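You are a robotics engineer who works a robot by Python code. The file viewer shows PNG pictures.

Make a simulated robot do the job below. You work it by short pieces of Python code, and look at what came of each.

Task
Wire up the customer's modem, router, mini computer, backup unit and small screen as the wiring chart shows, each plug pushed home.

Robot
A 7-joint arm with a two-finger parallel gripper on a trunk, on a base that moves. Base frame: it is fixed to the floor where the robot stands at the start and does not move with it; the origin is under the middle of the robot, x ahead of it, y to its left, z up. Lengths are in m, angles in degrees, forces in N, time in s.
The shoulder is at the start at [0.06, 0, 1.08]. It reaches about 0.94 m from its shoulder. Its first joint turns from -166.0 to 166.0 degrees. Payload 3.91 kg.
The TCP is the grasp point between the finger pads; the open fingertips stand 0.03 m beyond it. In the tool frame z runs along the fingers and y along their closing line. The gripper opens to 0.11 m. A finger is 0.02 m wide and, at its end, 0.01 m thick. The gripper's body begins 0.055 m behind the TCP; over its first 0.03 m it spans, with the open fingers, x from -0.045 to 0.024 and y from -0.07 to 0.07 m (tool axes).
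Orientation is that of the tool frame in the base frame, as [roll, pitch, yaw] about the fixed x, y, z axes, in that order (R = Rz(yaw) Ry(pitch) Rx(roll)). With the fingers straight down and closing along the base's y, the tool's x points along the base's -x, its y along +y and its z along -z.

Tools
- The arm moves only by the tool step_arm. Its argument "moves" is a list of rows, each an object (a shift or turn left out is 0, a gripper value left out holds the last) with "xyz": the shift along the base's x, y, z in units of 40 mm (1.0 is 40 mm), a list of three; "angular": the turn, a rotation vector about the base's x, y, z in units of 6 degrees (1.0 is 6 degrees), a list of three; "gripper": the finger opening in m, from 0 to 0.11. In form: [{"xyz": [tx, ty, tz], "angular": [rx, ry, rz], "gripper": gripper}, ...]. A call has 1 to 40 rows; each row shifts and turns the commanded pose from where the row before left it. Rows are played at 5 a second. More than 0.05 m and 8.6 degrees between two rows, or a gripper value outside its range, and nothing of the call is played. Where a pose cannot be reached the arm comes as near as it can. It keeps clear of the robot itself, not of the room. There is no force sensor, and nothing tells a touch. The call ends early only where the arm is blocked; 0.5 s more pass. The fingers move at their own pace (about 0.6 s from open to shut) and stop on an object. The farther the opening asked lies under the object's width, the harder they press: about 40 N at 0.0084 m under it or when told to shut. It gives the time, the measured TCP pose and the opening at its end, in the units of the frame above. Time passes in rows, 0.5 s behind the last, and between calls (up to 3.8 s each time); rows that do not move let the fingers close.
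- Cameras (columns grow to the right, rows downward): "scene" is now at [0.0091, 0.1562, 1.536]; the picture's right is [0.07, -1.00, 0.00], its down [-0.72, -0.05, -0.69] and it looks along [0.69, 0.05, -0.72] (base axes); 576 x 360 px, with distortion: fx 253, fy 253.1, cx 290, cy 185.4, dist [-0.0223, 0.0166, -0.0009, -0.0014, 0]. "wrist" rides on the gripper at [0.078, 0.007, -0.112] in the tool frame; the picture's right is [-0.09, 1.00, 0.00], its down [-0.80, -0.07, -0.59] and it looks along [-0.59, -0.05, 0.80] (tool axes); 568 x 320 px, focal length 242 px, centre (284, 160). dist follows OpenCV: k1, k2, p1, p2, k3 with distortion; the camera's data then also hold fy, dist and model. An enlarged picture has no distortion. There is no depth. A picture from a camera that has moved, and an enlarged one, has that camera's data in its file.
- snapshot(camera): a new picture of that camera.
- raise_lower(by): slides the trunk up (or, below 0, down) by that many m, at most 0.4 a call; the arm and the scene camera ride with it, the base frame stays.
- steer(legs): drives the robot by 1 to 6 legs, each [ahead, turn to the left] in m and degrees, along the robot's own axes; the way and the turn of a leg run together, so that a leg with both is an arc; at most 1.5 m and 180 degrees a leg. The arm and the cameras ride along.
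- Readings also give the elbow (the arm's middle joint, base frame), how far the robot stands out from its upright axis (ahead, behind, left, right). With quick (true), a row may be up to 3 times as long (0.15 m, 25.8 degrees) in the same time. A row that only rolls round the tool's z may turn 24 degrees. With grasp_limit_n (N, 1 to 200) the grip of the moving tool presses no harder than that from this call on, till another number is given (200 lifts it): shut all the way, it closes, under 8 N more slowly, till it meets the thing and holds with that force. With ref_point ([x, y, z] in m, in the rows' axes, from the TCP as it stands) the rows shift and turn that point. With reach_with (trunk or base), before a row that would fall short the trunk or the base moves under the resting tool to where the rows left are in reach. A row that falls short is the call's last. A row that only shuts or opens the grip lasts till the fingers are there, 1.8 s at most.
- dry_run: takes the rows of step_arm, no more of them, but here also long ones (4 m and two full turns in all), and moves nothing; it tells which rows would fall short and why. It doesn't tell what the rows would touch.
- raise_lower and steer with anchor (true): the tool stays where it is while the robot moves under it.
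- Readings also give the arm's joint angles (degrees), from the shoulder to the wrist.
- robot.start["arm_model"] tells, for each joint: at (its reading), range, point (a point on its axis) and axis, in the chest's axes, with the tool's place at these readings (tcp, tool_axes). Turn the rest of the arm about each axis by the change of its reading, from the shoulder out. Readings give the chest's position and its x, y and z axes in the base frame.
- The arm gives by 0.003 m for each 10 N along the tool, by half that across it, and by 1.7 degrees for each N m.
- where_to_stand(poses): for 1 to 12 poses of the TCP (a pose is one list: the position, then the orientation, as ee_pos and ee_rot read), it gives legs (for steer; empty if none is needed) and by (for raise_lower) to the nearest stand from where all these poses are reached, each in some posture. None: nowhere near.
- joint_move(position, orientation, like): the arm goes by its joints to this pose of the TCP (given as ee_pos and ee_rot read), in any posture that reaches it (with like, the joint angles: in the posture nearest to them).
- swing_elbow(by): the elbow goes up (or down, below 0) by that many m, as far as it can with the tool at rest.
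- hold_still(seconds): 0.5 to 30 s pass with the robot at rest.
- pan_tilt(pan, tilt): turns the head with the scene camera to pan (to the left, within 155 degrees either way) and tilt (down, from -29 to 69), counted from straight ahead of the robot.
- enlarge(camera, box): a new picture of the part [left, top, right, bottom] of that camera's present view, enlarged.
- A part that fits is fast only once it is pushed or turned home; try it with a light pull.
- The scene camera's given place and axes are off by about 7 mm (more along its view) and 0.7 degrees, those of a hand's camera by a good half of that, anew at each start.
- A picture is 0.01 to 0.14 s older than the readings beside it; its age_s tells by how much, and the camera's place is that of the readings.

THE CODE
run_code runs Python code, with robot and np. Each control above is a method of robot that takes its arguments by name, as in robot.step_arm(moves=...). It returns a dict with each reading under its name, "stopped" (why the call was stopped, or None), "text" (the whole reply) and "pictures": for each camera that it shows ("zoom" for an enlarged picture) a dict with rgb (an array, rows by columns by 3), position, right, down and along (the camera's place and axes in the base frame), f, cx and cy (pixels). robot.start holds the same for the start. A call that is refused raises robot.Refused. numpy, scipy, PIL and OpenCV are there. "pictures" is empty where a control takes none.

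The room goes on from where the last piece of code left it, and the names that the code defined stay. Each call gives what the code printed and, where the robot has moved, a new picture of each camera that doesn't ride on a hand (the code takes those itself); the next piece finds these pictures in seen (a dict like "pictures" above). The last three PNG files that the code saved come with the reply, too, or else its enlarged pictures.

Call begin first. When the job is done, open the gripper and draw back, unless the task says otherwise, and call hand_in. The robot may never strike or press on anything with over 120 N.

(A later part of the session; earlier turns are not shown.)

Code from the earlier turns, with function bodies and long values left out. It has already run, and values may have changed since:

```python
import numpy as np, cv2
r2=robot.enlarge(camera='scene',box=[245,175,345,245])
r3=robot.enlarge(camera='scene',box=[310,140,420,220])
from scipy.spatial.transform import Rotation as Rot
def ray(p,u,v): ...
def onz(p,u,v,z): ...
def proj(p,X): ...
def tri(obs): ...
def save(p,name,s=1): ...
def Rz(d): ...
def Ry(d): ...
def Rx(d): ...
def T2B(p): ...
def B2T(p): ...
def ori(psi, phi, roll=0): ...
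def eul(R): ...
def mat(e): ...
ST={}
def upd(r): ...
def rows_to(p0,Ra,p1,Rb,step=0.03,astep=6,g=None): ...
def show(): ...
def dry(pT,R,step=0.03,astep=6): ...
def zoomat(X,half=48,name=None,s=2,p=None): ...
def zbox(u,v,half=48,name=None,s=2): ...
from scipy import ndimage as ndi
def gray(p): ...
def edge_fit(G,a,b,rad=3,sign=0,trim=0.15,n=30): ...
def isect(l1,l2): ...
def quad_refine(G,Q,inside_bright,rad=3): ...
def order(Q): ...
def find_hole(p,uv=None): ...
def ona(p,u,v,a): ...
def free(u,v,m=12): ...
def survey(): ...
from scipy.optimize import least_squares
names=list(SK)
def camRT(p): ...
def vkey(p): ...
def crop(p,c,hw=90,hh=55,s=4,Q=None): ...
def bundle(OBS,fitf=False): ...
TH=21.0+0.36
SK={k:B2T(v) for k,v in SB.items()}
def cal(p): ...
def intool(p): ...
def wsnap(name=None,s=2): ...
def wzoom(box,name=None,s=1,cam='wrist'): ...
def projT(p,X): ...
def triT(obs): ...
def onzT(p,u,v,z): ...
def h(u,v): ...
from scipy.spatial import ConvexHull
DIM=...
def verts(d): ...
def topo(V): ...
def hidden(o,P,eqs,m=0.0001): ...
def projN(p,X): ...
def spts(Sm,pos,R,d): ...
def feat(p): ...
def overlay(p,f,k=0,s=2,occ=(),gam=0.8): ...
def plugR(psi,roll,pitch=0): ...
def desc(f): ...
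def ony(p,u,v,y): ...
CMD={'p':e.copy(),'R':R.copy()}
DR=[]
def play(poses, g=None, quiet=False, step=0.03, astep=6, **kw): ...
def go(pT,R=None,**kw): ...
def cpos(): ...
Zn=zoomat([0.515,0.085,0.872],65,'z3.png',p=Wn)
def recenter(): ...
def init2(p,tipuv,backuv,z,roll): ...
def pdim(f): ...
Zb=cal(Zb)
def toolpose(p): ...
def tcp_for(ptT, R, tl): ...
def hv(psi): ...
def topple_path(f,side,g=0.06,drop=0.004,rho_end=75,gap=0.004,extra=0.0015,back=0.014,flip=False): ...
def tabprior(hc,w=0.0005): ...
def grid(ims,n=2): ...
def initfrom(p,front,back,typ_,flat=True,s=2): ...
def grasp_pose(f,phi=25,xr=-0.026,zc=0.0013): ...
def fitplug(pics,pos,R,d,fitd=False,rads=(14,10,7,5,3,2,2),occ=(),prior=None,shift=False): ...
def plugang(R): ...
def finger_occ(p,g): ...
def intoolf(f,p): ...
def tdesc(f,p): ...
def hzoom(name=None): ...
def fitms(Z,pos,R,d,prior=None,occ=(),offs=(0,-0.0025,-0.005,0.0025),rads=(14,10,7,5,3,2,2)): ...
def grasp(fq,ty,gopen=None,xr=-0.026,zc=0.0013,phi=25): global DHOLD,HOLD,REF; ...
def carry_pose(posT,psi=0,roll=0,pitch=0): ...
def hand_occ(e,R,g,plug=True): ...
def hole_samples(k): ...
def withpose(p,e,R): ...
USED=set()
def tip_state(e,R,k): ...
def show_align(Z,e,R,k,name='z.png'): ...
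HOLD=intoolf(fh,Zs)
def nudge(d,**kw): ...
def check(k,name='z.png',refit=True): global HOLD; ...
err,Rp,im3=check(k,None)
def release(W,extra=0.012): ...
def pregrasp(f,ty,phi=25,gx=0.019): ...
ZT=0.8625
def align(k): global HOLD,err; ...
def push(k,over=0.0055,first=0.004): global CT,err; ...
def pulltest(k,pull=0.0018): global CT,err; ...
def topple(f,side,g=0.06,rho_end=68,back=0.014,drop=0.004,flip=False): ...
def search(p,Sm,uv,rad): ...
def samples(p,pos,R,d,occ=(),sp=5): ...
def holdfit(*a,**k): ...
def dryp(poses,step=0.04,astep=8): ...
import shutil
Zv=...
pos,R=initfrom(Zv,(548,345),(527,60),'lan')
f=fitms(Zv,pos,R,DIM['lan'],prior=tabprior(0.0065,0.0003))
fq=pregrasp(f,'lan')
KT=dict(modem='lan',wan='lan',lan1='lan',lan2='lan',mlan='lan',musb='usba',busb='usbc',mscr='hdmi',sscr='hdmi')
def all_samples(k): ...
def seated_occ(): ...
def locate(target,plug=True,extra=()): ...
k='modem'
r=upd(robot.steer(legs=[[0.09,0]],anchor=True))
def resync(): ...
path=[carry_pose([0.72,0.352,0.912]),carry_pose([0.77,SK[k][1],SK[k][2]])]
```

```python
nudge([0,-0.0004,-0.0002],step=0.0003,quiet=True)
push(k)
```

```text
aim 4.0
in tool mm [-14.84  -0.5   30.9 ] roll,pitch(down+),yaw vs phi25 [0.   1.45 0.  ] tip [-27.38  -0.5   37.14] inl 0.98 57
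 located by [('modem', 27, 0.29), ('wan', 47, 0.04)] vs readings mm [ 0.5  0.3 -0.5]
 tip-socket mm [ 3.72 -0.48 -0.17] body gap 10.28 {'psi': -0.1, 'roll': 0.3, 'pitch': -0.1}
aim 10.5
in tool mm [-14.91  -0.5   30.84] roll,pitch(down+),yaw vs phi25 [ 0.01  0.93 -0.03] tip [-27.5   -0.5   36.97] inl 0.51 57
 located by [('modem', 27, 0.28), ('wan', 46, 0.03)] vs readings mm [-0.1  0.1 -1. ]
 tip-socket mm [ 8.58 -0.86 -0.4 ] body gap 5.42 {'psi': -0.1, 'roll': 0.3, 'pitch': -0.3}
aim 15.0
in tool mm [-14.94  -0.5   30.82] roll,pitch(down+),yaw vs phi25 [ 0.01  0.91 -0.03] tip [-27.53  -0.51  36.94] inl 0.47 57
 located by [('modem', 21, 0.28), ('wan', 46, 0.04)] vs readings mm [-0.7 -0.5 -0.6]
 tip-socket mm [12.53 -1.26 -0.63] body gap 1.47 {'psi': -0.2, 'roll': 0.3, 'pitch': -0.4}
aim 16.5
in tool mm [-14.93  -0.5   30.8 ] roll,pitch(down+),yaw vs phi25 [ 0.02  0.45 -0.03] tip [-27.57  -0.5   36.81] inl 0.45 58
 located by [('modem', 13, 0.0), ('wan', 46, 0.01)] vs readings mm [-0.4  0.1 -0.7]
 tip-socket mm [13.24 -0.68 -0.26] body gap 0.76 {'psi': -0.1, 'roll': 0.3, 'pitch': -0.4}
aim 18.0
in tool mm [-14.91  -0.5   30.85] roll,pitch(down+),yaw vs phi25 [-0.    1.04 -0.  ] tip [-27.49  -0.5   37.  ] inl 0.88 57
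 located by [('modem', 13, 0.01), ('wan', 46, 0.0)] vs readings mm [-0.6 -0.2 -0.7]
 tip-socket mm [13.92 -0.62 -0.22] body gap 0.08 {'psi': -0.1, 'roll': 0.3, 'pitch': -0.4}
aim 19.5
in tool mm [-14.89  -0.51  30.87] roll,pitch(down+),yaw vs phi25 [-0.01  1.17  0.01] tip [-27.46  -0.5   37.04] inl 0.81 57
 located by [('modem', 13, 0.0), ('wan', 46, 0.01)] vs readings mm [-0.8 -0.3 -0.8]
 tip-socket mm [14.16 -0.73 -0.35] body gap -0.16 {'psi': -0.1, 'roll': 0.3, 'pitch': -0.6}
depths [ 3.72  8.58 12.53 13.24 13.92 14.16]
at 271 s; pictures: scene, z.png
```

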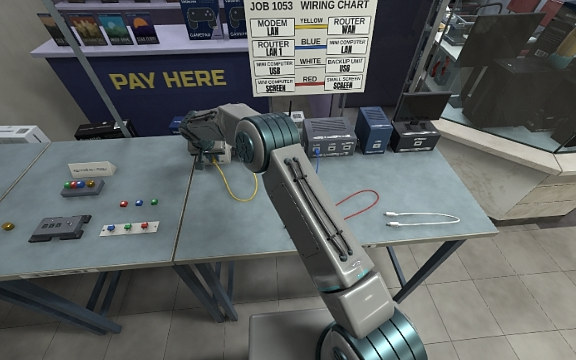

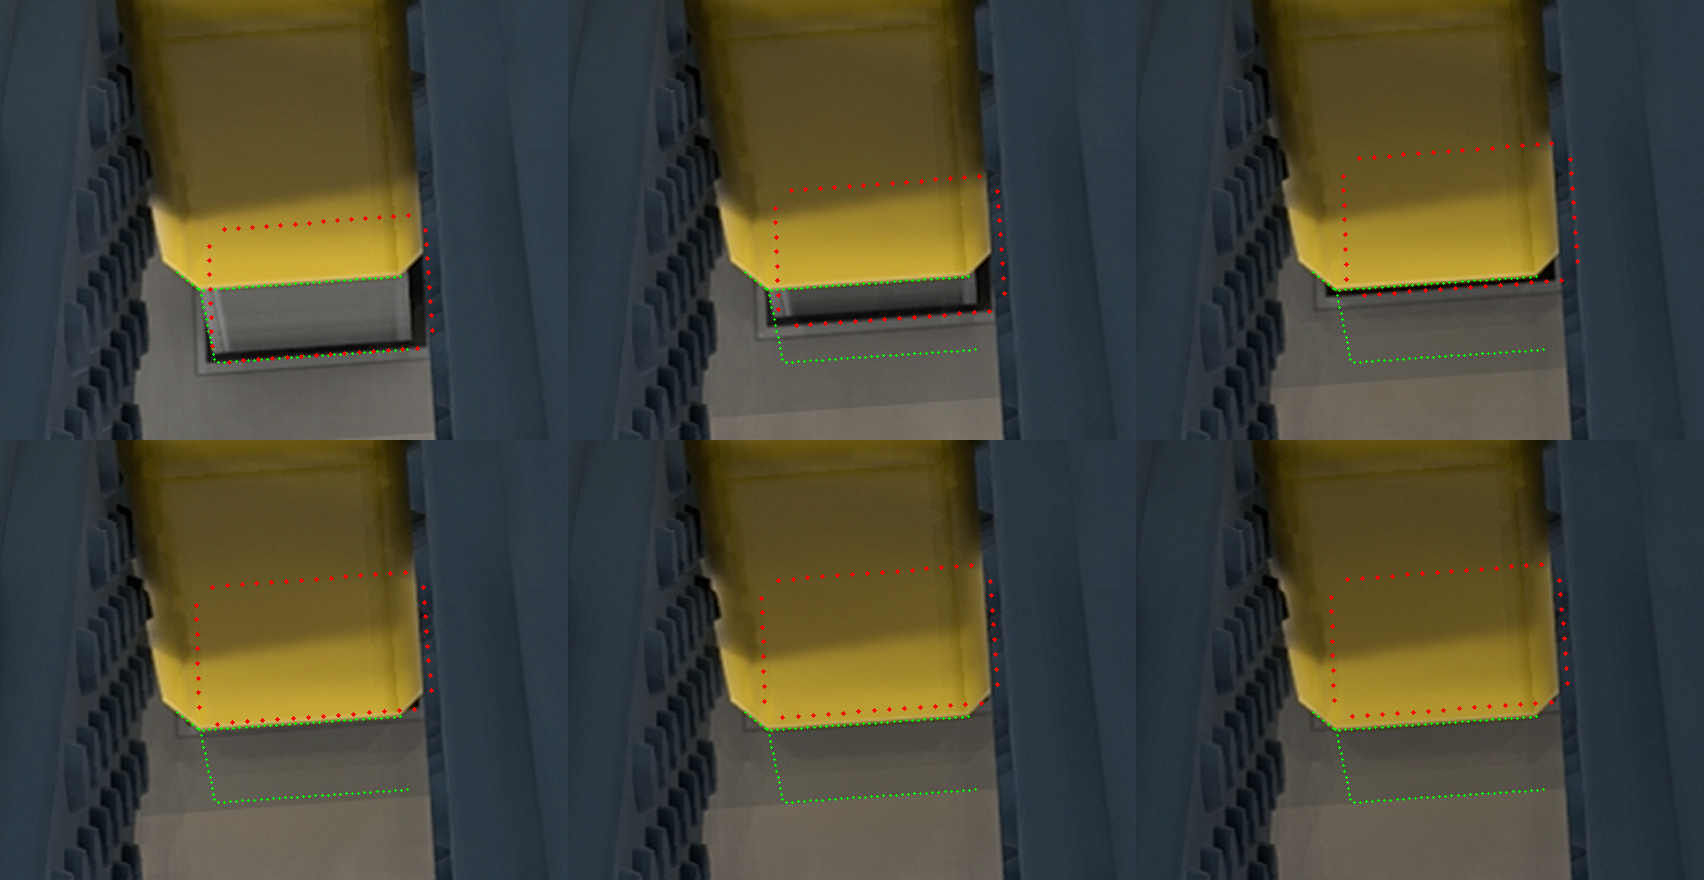

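```python
m=pulltest(k)
release(0.015);USED.add(k)
go(cpos()+[-0.03,0,0.03],g=0.09,quiet=True)
go(cpos()+[-0.01,-0.04,0.0],ori(25,25),quiet=True)
Zv=zoomat(SK[k]-[0.012,0,0],55,'z0.png')
path=[(np.array([0.65,0.1,1.05]),ori(30,15)),(np.array([0.55,-0.22,1.03]),ori(70,5))]
if dryp(path+[(np.array([0.51,-0.23,0.90]),ori(82,0))]+[(np.array([0.51,-0.24,0.89]),ori(82,25))]):
    play(path)
```

```text
in tool mm [-14.92  -0.5   30.85] roll,pitch(down+),yaw vs phi25 [-0.01  0.96  0.  ] tip [-27.5   -0.5   36.98] inl 0.86 57
 located by [('modem', 13, 0.02), ('wan', 46, 0.07)] vs readings mm [0.5 0.4 0.1]
 tip-socket mm [13.55 -0.26  0.04] body gap 0.45 {'psi': -0.1, 'roll': 0.4, 'pitch': -0.2}
moved out by mm 0.61
at [0.7683 0.3532 0.9777] off mm [-1.5  0.9 -0.8] deg [-0.1  0.3  0.2] g 0.0267 q [-24.5, 50.4, 17.6, 69.6, -40.0, 45.4, 57.7] t 278.6
23 every row is in reach
at [ 0.5493 -0.2191  1.0314] off mm [-0.7  0.9  1.4] deg [ 0.   0.  -0.2] g 0.0901 q [75.3, 30.7, 58.2, 109.3, -25.1, 56.2, -76.7] t 285.7
at 286 s; pictures: scene, z0.png
```

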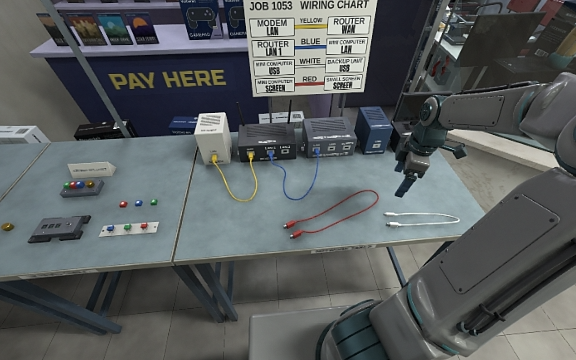

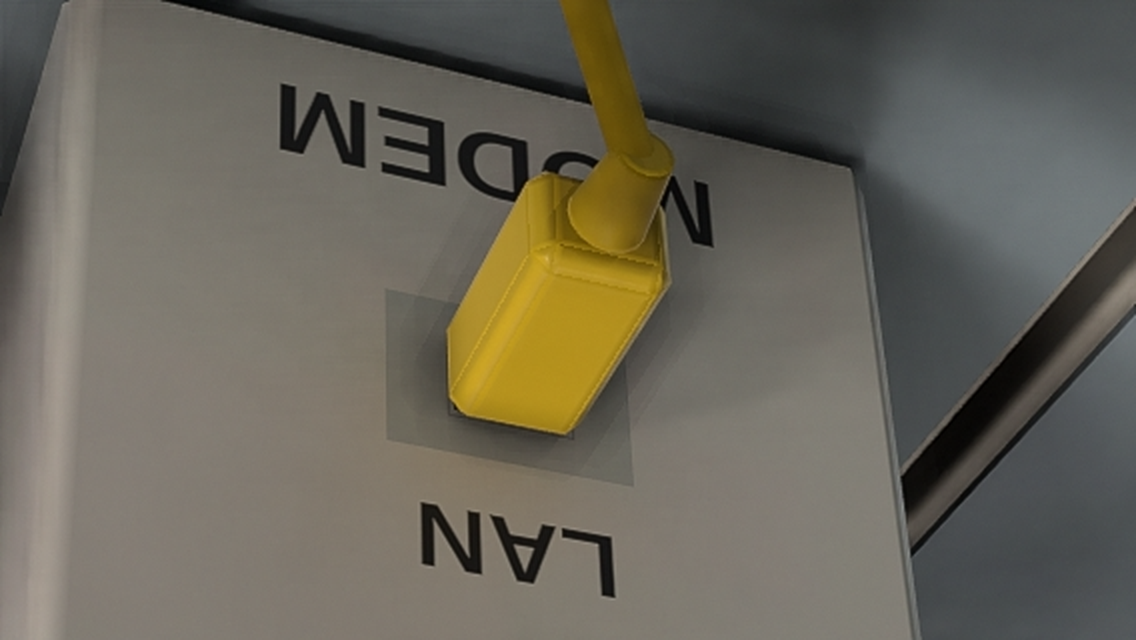

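```python
path=[(np.array([0.54,-0.05,1.02]),ori(100,5)),(np.array([0.51,0.07,0.955]),ori(114,12))]
if dryp(path+[(np.array([0.53,0.1,0.90]),ori(114,0))]+[(np.array([0.54,0.09,0.89]),ori(114,25))]):
    play(path,g=0.11)
    Wv=wsnap('w.png');Zv=zoomat([0.508,0.085,0.873],70,p=Wv)
    fr1=fitms(Zv,T2B([0.5175,0.1092,ZT+0.011]),plugR(114,90),DIM['hdmi'],prior=tabprior(0.011,0.0003),rads=(25,20,14,10,7,5,3,2,2));desc(fr1)
    save(overlay(Zv,fr1),'z.png')
```

```text
15 every row is in reach
at [0.5093 0.0701 0.9551] off mm [-0.7  0.1  0.1] deg [-0.2 -0.1 -0.2] g 0.11 q [48.6, 35.7, 66.2, 128.7, -31.7, 42.2, -75.8] t 288.4
pos [0.5176 0.1091 0.8734] {'psi': 114.2, 'roll': 93.2, 'pitch': 0.0} inl 0.65 94
at 288 s; pictures: scene, w.png, z.png
```

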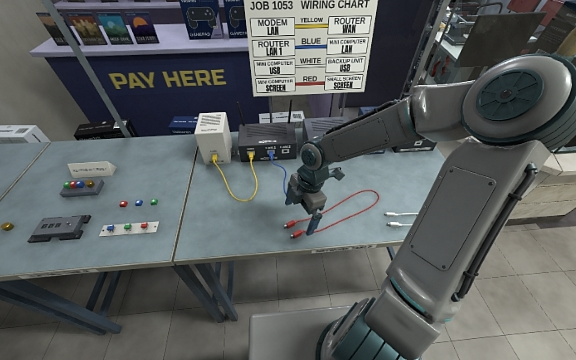

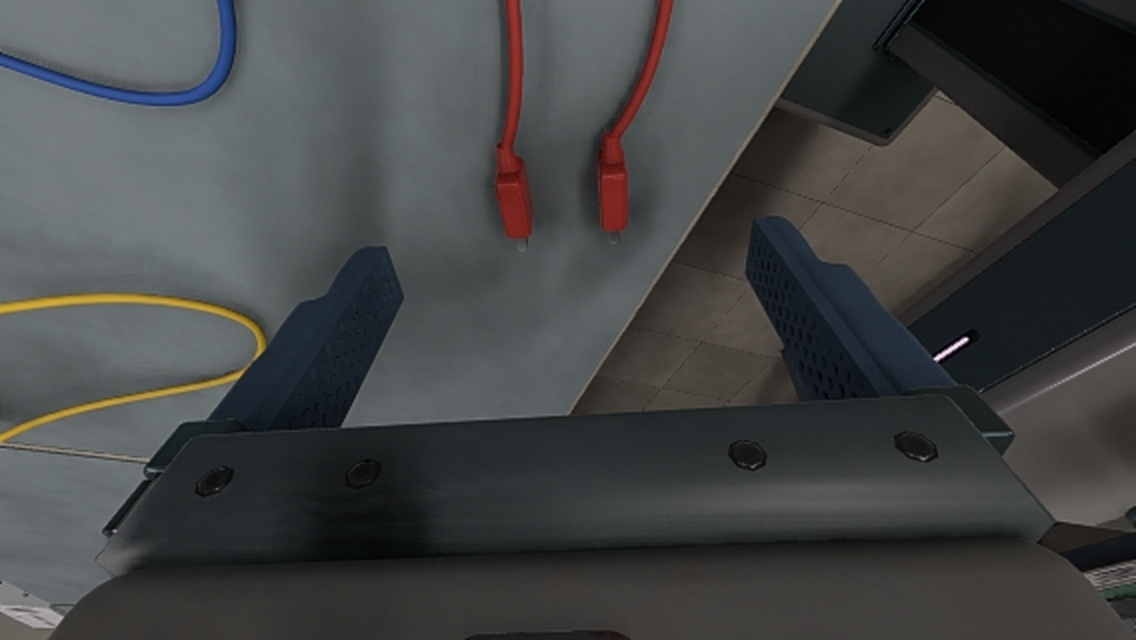

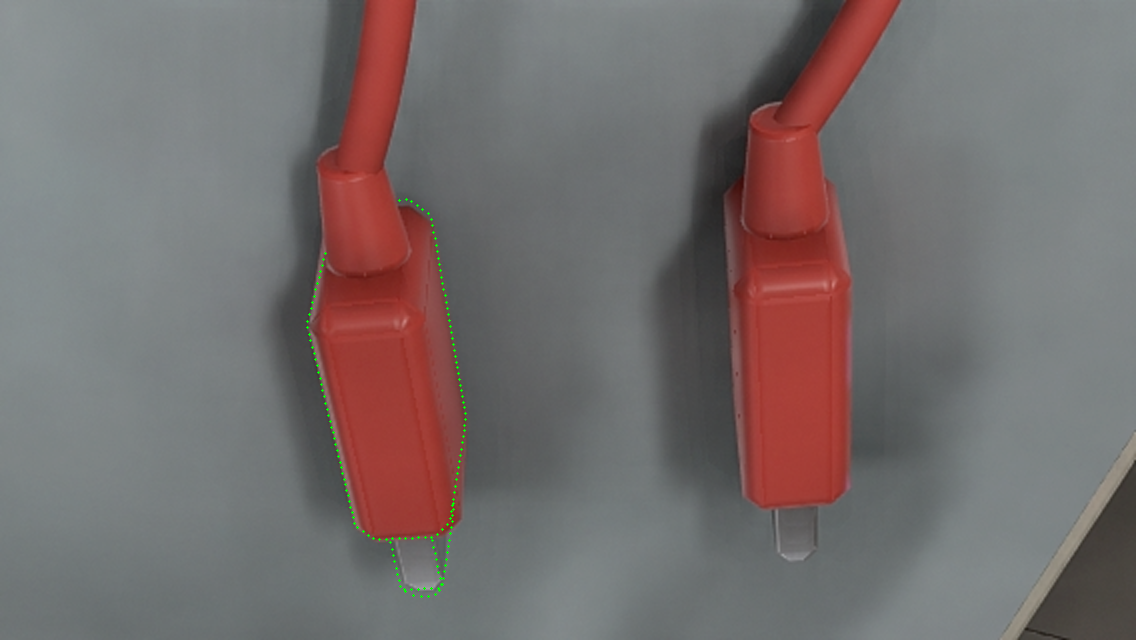

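```python
f=fitplug([Zv,Zn,Zb],fr1['pos'],plugR(114,90),np.array([28,21,10.5,1.9,10,14,4.5,1.8,0.8,1.4])*1e-3,True,shift=True,rads=(20,14,10,7,7,5,3,2,2),prior=lambda p,R:np.r_[(p[2]-ZT-0.0105)/0.0005]);desc(f);pdim(f)
save(np.vstack([overlay(Zv,f,0),overlay(Zn,f,1)]),'z.png')
```

```text
pos [0.517  0.1093 0.8728] {'psi': 114.1, 'roll': 89.9, 'pitch': 0.0} inl 0.72 359
{'L': 28.2, 'W': 21.3, 'H': 11.1, 'c': 2.1, 'l': 10.6, 'w': 14.0, 't': 4.3, 'cl': 1.6, 'cw': 0.1, 'ct': 1.5} [[0.0002, 0.0006, 0.0002], [-0.0006, -0.0006, -0.0005], [0.0004, 0.0, 0.0002]]
at 288 s; pictures: z.png
```

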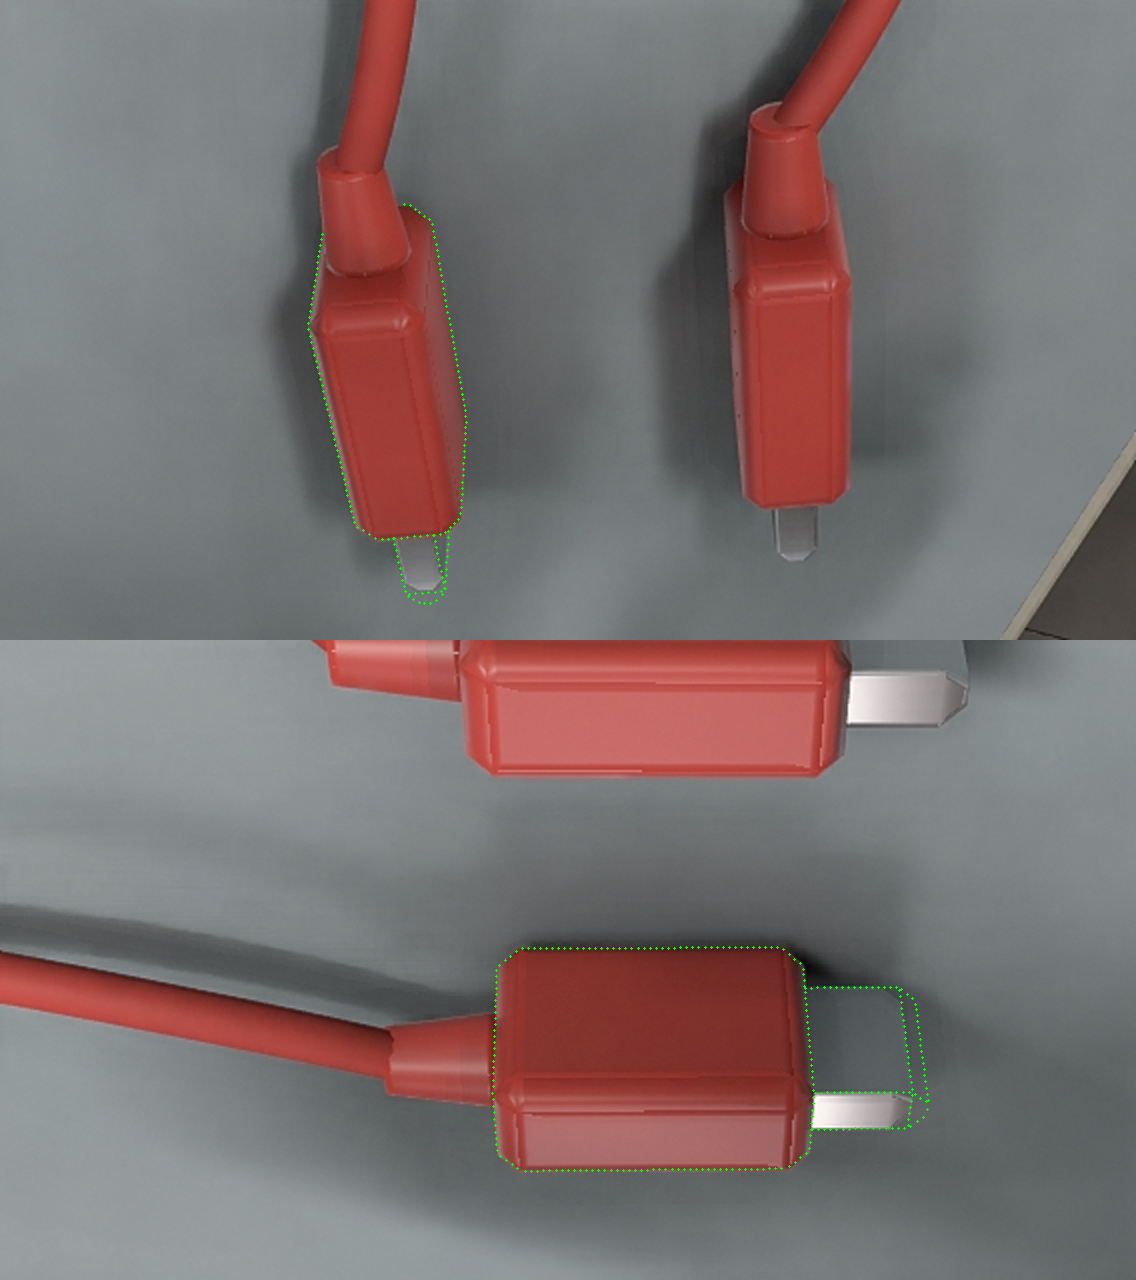

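```python
DIM['hdmi']=np.array([28,21,11,2.0,9.0,14,4.5,2.0,0.5,1.5])*1e-3
f['d']=DIM['hdmi']
cen=topple(f,-1,rho_end=68,drop=0.0045)
go(cpos()+[0,0,0.03],g=0.11,quiet=True)
go([0.525,0.07,0.955],ori(114,15))
Wv=wsnap('w.png');Zv=zoomat(cen+[-0.015,0,0],80,'z.png',p=Wv)
```

```text
at [0.5394 0.1062 0.9243] off mm [-1.2  0.7  0.8] deg [ 0.  -0.  -0.1] g 0.0603 q [26.6, 35.2, 51.7, 124.5, -44.0, 40.8, -58.8] t 290.5
pos [0.5169 0.1107 0.873 ] {'psi': 114.0, 'roll': 89.6, 'pitch': 0.2} inl 0.79 107
at [0.5401 0.1051 0.9034] off mm [-0.4 -1.7 -0.1] deg [ 0. -0.  0.] g 0.0603 q [24.0, 37.2, 48.6, 124.8, -47.0, 38.5, -56.4] t 291.7
at [0.5547 0.1129 0.9059] off mm [ 0.3 -0.1 -0.9] deg [ 0. -0.  0.] g 0.0603 q [23.1, 38.4, 48.7, 121.8, -46.2, 40.5, -57.2] t 293.0
at [0.566  0.1168 0.903 ] off mm [ 0.4 -1.3 -0.5] deg [ 0. -0.  0.] g 0.0603 q [22.0, 39.9, 48.1, 119.6, -46.5, 41.3, -57.6] t 294.3
at [0.5247 0.0707 0.9551] off mm [-0.3  0.7  0.1] deg [-0.1 -0.3 -0. ] g 0.1101 q [49.1, 38.9, 66.2, 125.4, -30.4, 43.9, -78.7] t 297.5
at 297 s; pictures: scene, z0.png, w.png, z.png
```

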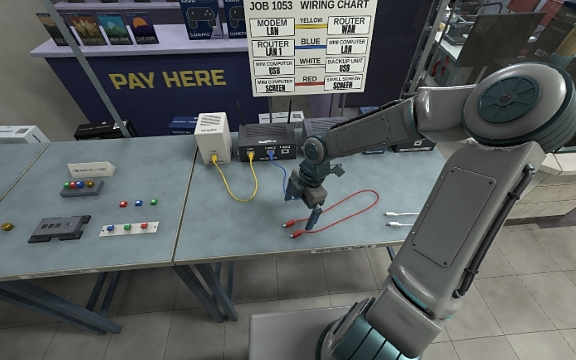

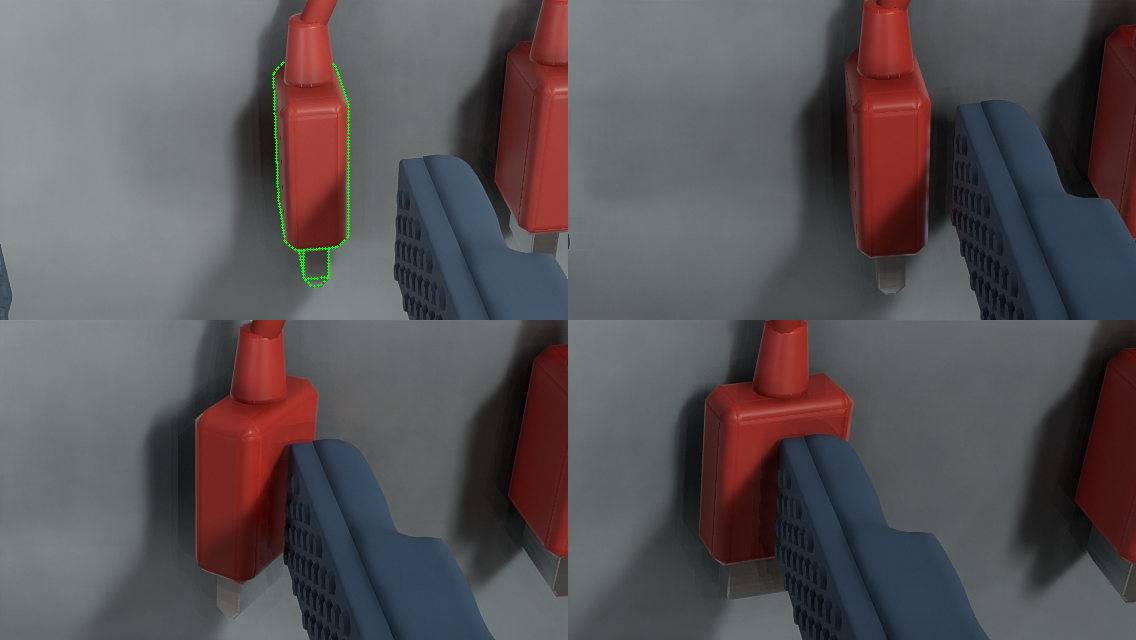

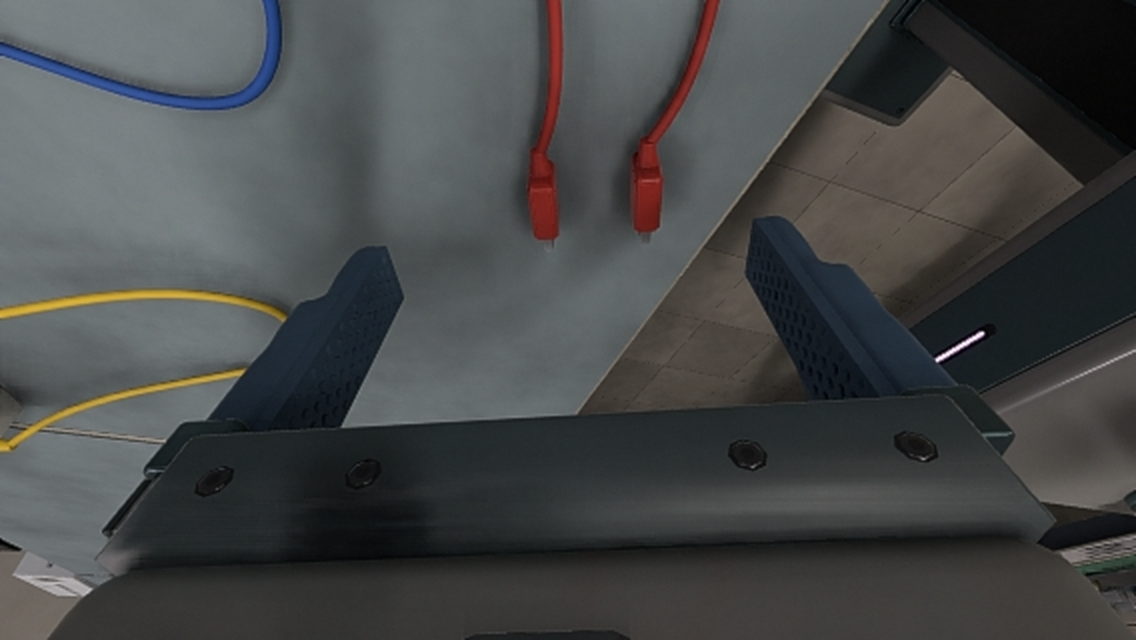

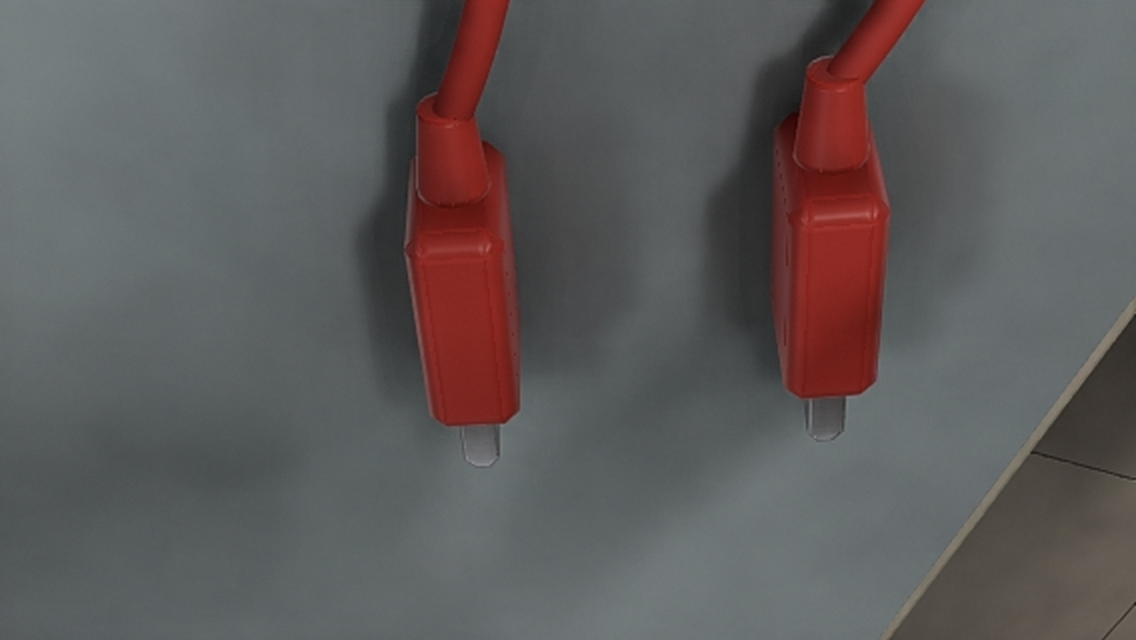

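```python
pts=[(137,241),(190,220),(250,184),(310,138),(360,95),(410,58),(450,40),(480,37),(505,50),(512,68),(500,95),(460,130),(400,168),(340,208),(290,245),(240,273),(205,281),(180,282)]
Z6=r2['pictures']['zoom']
X=np.array([onzT(Z6,u,v,0.866) for u,v in pts]) if Z6['cx']<500 else None
print({k_:v for k_,v in Z6.items() if k_!='rgb'})
print(X,np.linalg.norm(np.diff(X,axis=0),axis=1).sum())
Z7=r3['pictures']['zoom']
pts=[(256,269),(310,256),(380,245),(440,240),(480,244),(496,252),(485,262),(440,276),(380,290),(320,300),(278,308)]
X=np.array([onzT(Z7,u,v,0.875) for u,v in pts]);print(X,np.linalg.norm(np.diff(X,axis=0),axis=1).sum())
print(onzT(seen['scene'],498,232,ZT),onzT(seen['scene'],450,163,ZT))
```

```text
{'position': array([0.0091, 0.1562, 1.536 ]), 'right': array([ 0.0716, -0.9974,  0.    ]), 'down': array([-0.7227, -0.0519, -0.6892]), 'along': array([ 0.6874,  0.0493, -0.7246]), 'f': 1291.4, 'cx': 261.9, 'cy': 53.1, 'age_s': 0.094}
[[ 0.5415  0.0765  0.866 ]
 [ 0.5473  0.0405  0.866 ]
 [ 0.5636 -0.0045  0.866 ]
 [ 0.5889 -0.0544  0.866 ]
 [ 0.6153 -0.1     0.866 ]
 [ 0.638  -0.1464  0.866 ]
 [ 0.6461 -0.1806  0.866 ]
 [ 0.6424 -0.2026  0.866 ]
 [ 0.6251 -0.2144  0.866 ]
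 [ 0.6075 -0.2117  0.866 ]
 [ 0.5865 -0.1929  0.866 ]
 [ 0.5654 -0.1538  0.866 ]
 [ 0.5469 -0.1029  0.866 ]
 [ 0.5278 -0.0541  0.866 ]
 [ 0.51   -0.0144  0.866 ]
 [ 0.4993  0.0215  0.866 ]
 [ 0.5001  0.0436  0.866 ]
 [ 0.504   0.0584  0.866 ]] 0.6384390557485136
[[ 0.5298 -0.2466  0.875 ]
 [ 0.5292 -0.2928  0.875 ]
 [ 0.5231 -0.3508  0.875 ]
 [ 0.5137 -0.3986  0.875 ]
 [ 0.5008 -0.4261  0.875 ]
 [ 0.49   -0.4329  0.875 ]
 [ 0.4838 -0.4185  0.875 ]
 [ 0.4819 -0.3772  0.875 ]
 [ 0.4834 -0.326   0.875 ]
 [ 0.4883 -0.2779  0.875 ]
 [ 0.4908 -0.2442  0.875 ]] 0.38688304316443967
[ 0.4437 -0.5358  0.8625] [ 0.7546 -0.5488  0.8625]
at 297 s; pictures: none, as the robot has not moved
```

```python
def thin_grasp(f,ty,phi=15,gx=0.02,zc=0.004):
    global HOLD,DHOLD
    d=DIM[ty];G,RG=grasp_pose(f,phi,-0.025,zc)
    go(G+[0,0,0.04],RG,g=d[2]+gx,quiet=True);go(G+[0,0,0.024],RG,step=0.01,quiet=True)
    fw,_=hv(plugang(f['R'])['psi']);Zq=zoomat(B2T(f['pos'])-fw*0.010+[0,0,0.003],60);oc=finger_occ(Zq,ST['g'])
    f=fitms(Zq,f['pos'],f['R'],d,prior=tabprior(d[1]/2,0.0003),occ=oc,rads=(20,14,10,7,5,3,2,2));desc(f)
    save(overlay(Zq,f,occ=oc),'z0.png')
    assert f['inl']>0.45
    G,RG=grasp_pose(f,phi,-0.025,zc);go(G,RG,step=0.006,quiet=True);H=d[2]
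    play([(G,RG,H+0.008),(G,RG,H+0.003),(G,RG,H-0.002),(G,RG,H-0.005),(G,RG,H-0.005)])
    Rp=plugR(plugang(f['R'])['psi'],0);HOLD=(RG.T@(f['pos']-T2B(G)),RG.T@Rp);DHOLD=d;return f
def let_go(w,extra=0.016):
    c,R=cpos(),CMD['R'];play([(c,R,w),(c,R,w+0.006),(c,R,w+extra),(c,R,w+extra)],quiet=True);nudge([0,0,0.03],step=0.008,quiet=True)
pos,R=initfrom(Zv,(828,396),(838,212),'hdmi',False)
fr2=fitms(Zv,pos,R,DIM['hdmi'],prior=tabprior(0.0105,0.0003));desc(fr2)
pos,R=initfrom(Zv,(478,423),(455,247),'hdmi',False)
fr1=fitms(Zv,pos,R,DIM['hdmi'],prior=tabprior(0.0105,0.0003));desc(fr1)
fr2=thin_grasp(fr2,'hdmi')
zz=ZT+0.0105
play([carry_pose(B2T(fr2['pos'])+[0,0,0.035],114),carry_pose([0.485,0.17,zz+0.035],105),carry_pose([0.49,0.26,zz+0.02],105),carry_pose([0.49,0.26,zz+0.001],105)],step=0.012)
let_go(0.011)
```

```text
pos [0.4805 0.0947 0.873 ] {'psi': 114.1, 'roll': 90.4, 'pitch': 0.2} inl 0.88 77
pos [0.5193 0.1122 0.8729] {'psi': 112.7, 'roll': 90.4, 'pitch': -0.1} inl 0.88 76
pos [0.4804 0.0932 0.873 ] {'psi': 114.1, 'roll': 90.1, 'pitch': -0.1} inl 0.88 126
at [0.4891 0.0735 0.8914] off mm [ 0.6 -0.2 -1.5] deg [-0.1  0.  -0.1] g 0.0102 q [42.9, 41.1, 56.5, 132.9, -37.6, 32.2, -73.3] t 302.1
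at [0.4968 0.2394 0.8939] off mm [ 1.8 -0.1 -0. ] deg [ 0.2  0.1 -0.3] g 0.0102 q [11.5, 40.2, 48.2, 124.7, -33.3, 26.2, -46.9] t 306.7
at 309 s; pictures: scene, z0.png
```

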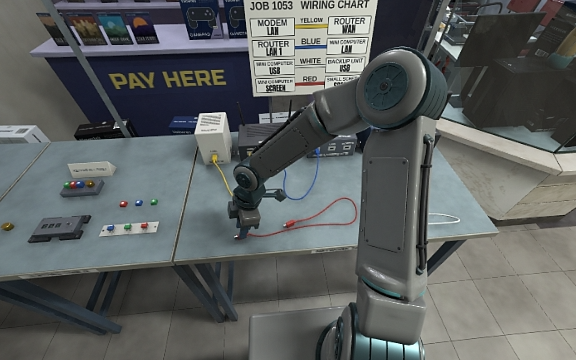

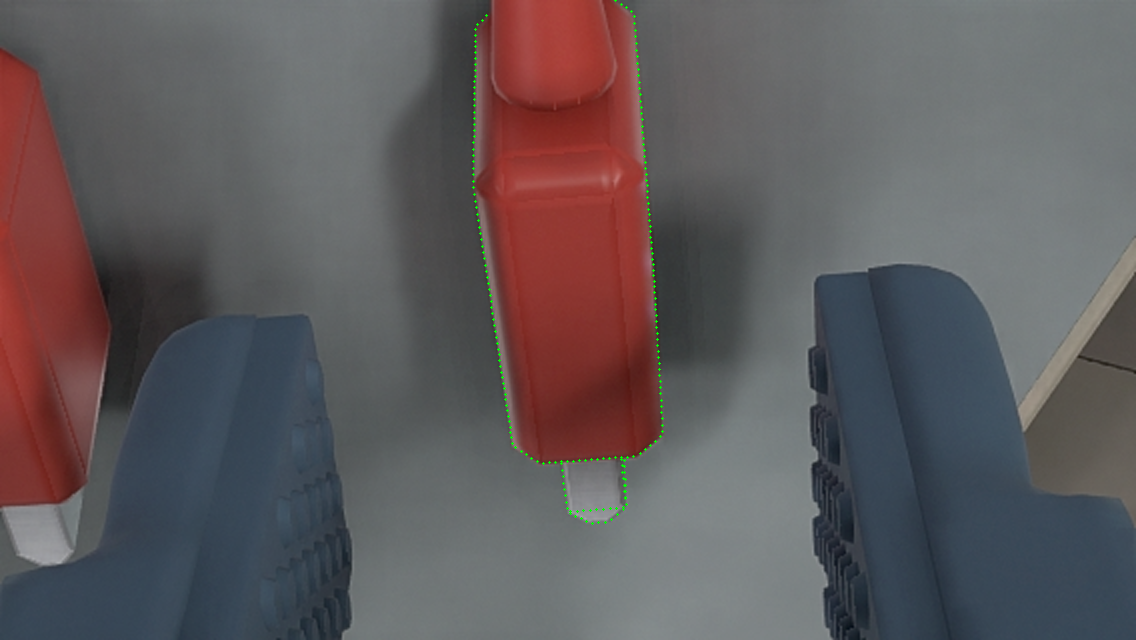

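```python
nudge([0,0,0.04],g=0.09,quiet=True)
go([0.53,0.07,0.96],ori(114,12))
Wv=wsnap('w.png');Zv=zoomat([0.52,0.10,0.873],70,'z.png',p=Wv)
Sz=wzoom([225,175,385,275],'s.png',2,cam='scene')
```

```text
at [0.5312 0.0697 0.9593] off mm [ 1.2 -0.3 -0.7] deg [ 0.  -0.1 -0.1] g 0.0901 q [46.5, 36.5, 64.0, 124.6, -30.3, 44.2, -78.2] t 311.8
at 312 s; pictures: scene, w.png, z.png, s.png
```

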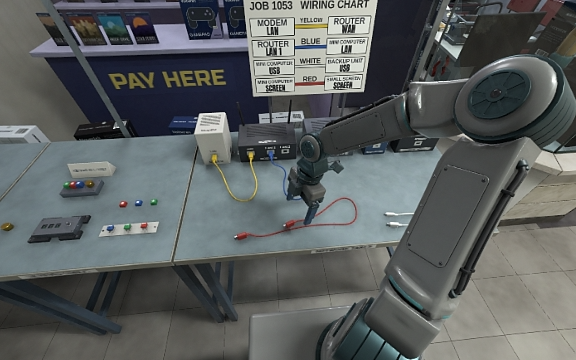

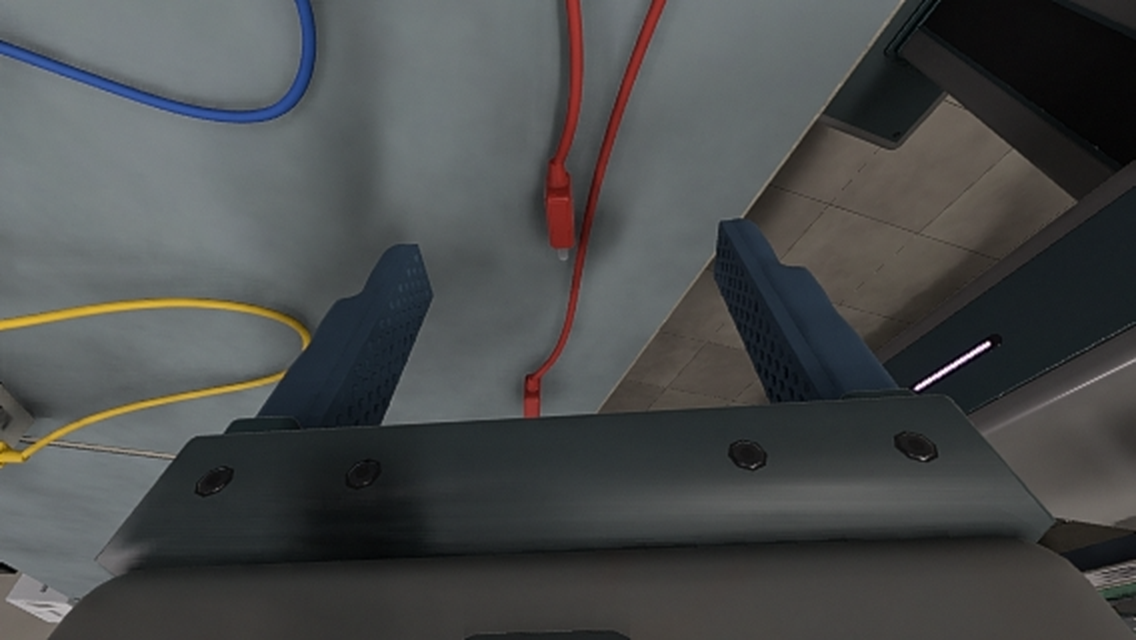

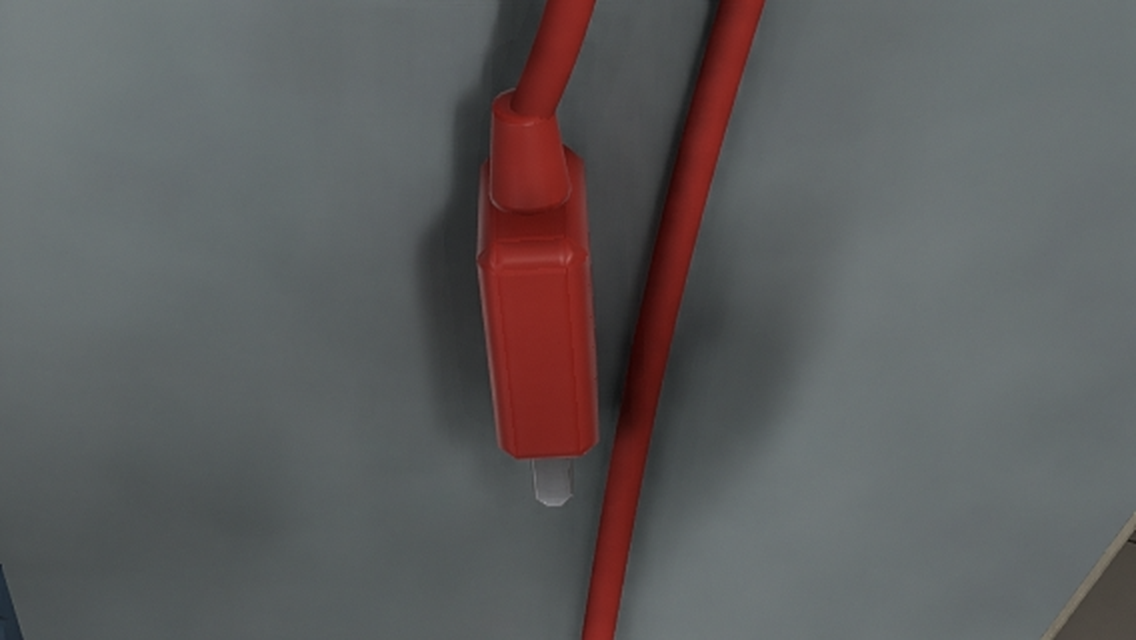

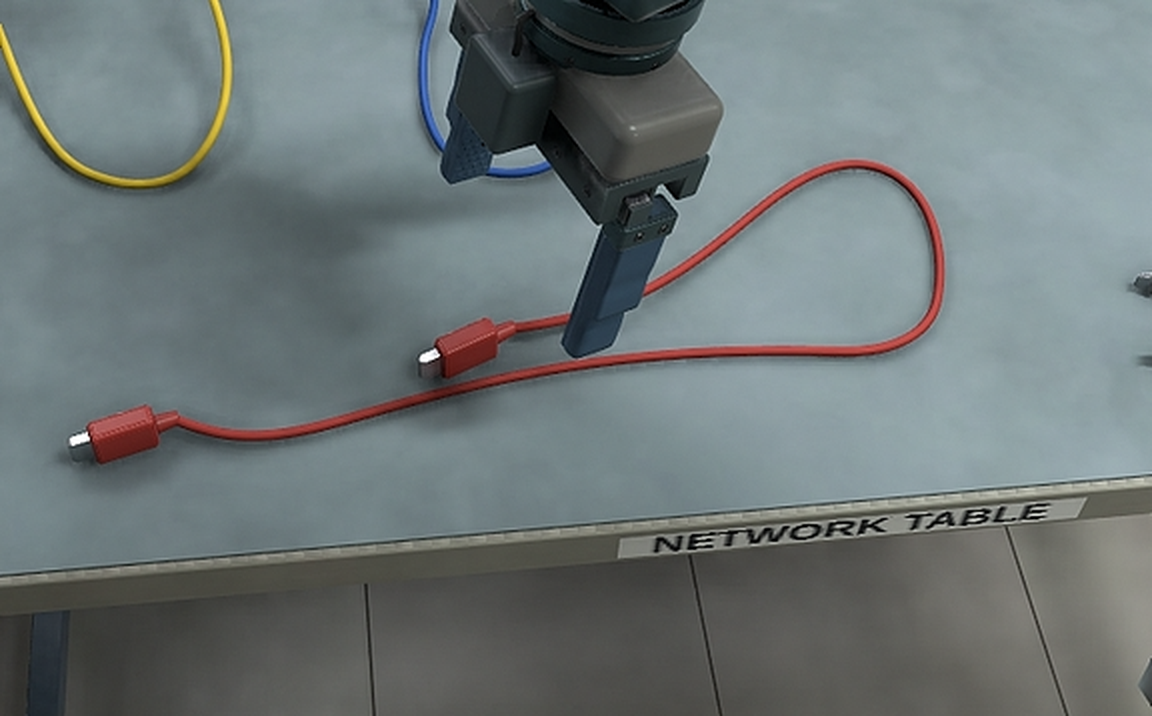

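```python
pos,R=initfrom(Zv,(550,457),(533,260),'hdmi',False)
fr1=fitms(Zv,pos,R,DIM['hdmi'],prior=tabprior(0.0105,0.0003));desc(fr1)
fr1=thin_grasp(fr1,'hdmi',phi=10,gx=0.014,zc=0.008)
path=[carry_pose(B2T(fr1['pos'])+[0,0,0.05],112),carry_pose([0.57,0.10,0.95],65),carry_pose([0.63,0.0,0.98],10),carry_pose([0.68,-0.15,0.98],-35)]
path2=[carry_pose([0.705,-0.30,0.94],-55),carry_pose([0.715,-0.42,0.90],-65)]
if dryp(path+path2,0.04,10):
    play(path,step=0.012,astep=4);S2=robot.snapshot(camera='scene')['pictures']['scene'];save(S2,'s.png',2)
    play(path2,step=0.01,astep=4)
```

```text
pos [0.5181 0.112  0.873 ] {'psi': 112.8, 'roll': 90.5, 'pitch': 0.0} inl 0.91 82
pos [0.5195 0.112  0.8731] {'psi': 112.6, 'roll': 90.2, 'pitch': 0.1} inl 0.93 124
at [0.5266 0.0949 0.8979] off mm [0.4 0.5 1.4] deg [-0.1  0.1 -0.2] g 0.0101 q [33.8, 40.3, 52.7, 126.6, -39.1, 34.9, -66.9] t 316.3
26 every row is in reach
at [ 0.6632 -0.1383  1.003 ] off mm [-1.7  0.5 -0.3] deg [-0.2  0.2 -0.3] g 0.0101 q [23.1, 27.5, 13.2, 102.9, -15.3, 41.9, 33.7] t 326.1
at [ 0.704  -0.4012  0.9215] off mm [-3.5  1.5 -1.8] deg [0.2 0.1 0.1] g 0.0101 q [36.1, 54.9, 4.4, 65.4, -10.8, 51.8, 36.7] t 332.3
at 332 s; pictures: scene, z0.png, s.png
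```

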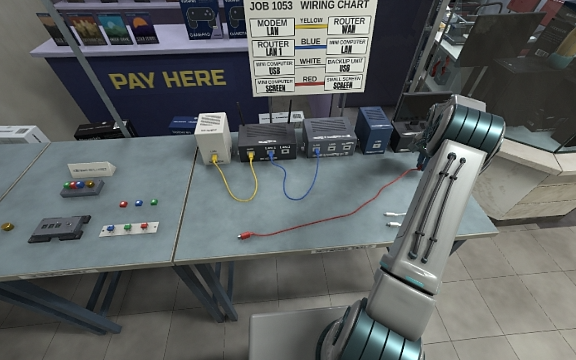

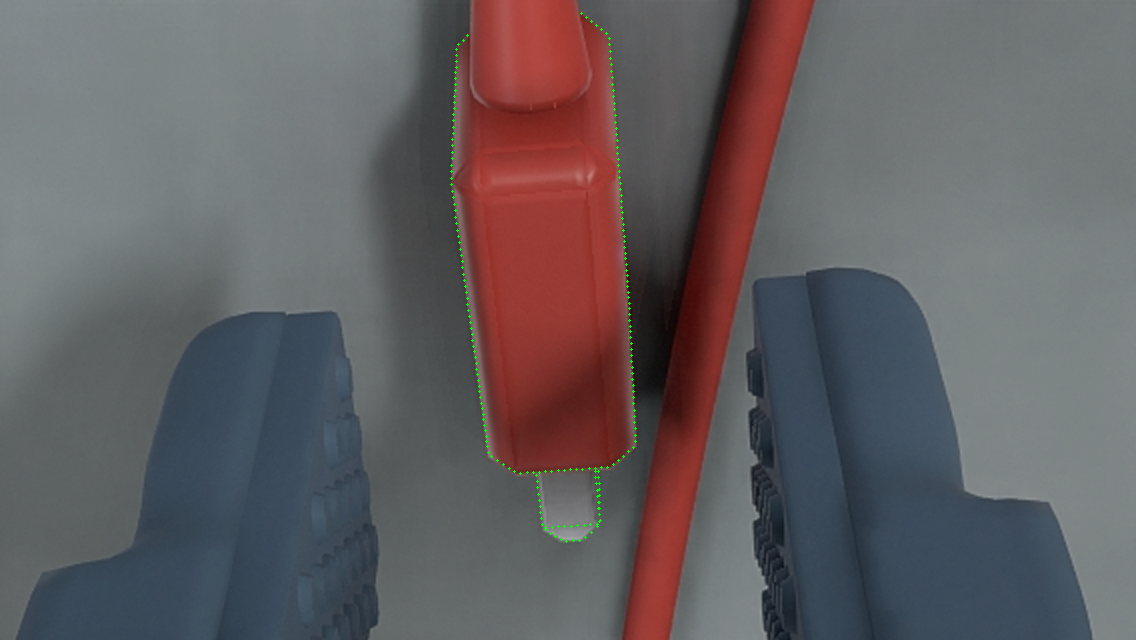

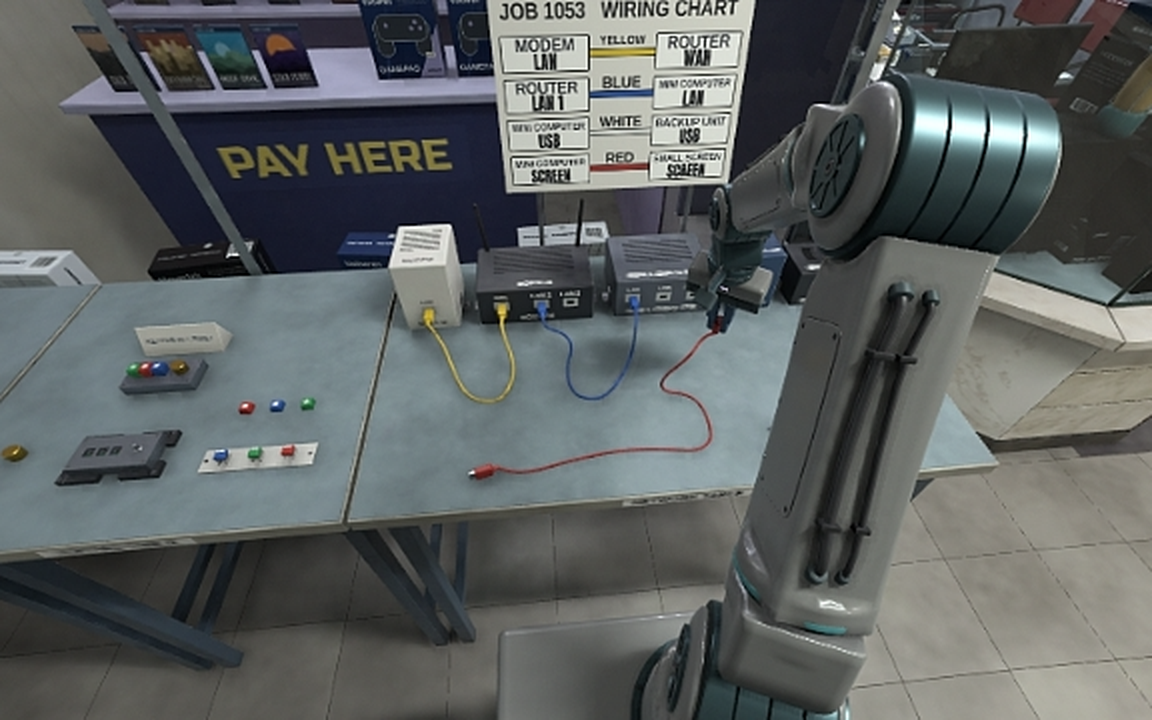

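```python
play([carry_pose([0.715,-0.435,zz+0.006],-68),carry_pose([0.715,-0.44,zz+0.0015],-68)],step=0.004)
e,R=ST['p'],ST['R'];fr1=dict(pos=e+R@HOLD[0],R=plugR(-68,90),d=DIM['hdmi']);fr1['pos'][2]=zz
let_go(0.011)
DR[:]=DR[-4:];recenter()
cen=topple(fr1,-1,rho_end=83,drop=0.0045)
Sz=wzoom([230,150,430,260],'s.png',2,cam='scene')
Wv=wsnap();Zv=zoomat(cen,70,'z.png',p=Wv)
```

```text
at [ 0.7081 -0.4206  0.8961] off mm [-0.3  1.8 -1.7] deg [-0.   0.3 -0.4] g 0.0101 q [36.4, 59.5, 3.1, 60.6, -10.2, 52.2, 38.6] t 334.5
recentred [-1.5262  1.7714 -1.8575  0.0417  0.2319 -0.2696]
at [ 0.6908 -0.4328  0.9247] off mm [-0.2  0.8  1.2] deg [-0.1 -0.4  0. ] g 0.0602 q [41.5, 62.0, 8.0, 50.4, -7.5, 67.7, 32.6] t 338.6
pos [ 0.7119 -0.4352  0.873 ] {'psi': -70.6, 'roll': 89.3, 'pitch': -0.3} inl 0.85 111
at [ 0.6895 -0.4286  0.9027] off mm [ 0.8  0.9 -0.8] deg [ 0.  -0.3  0.1] g 0.0602 q [41.2, 62.5, 7.3, 52.8, -7.0, 64.7, 35.2] t 339.9
at [ 0.6743 -0.4343  0.9078] off mm [0.  0.2 1. ] deg [-0.1 -0.3  0.1] g 0.0602 q [42.4, 60.5, 7.2, 56.2, -6.8, 63.2, 34.3] t 341.1
at [ 0.6595 -0.4391  0.9012] off mm [0.5 0.9 1.1] deg [-0.1 -0.3  0.1] g 0.0603 q [43.7, 59.5, 7.1, 59.5, -6.8, 61.0, 33.2] t 342.9
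at 344 s; pictures: scene, z0.png, s.png, z.png
```

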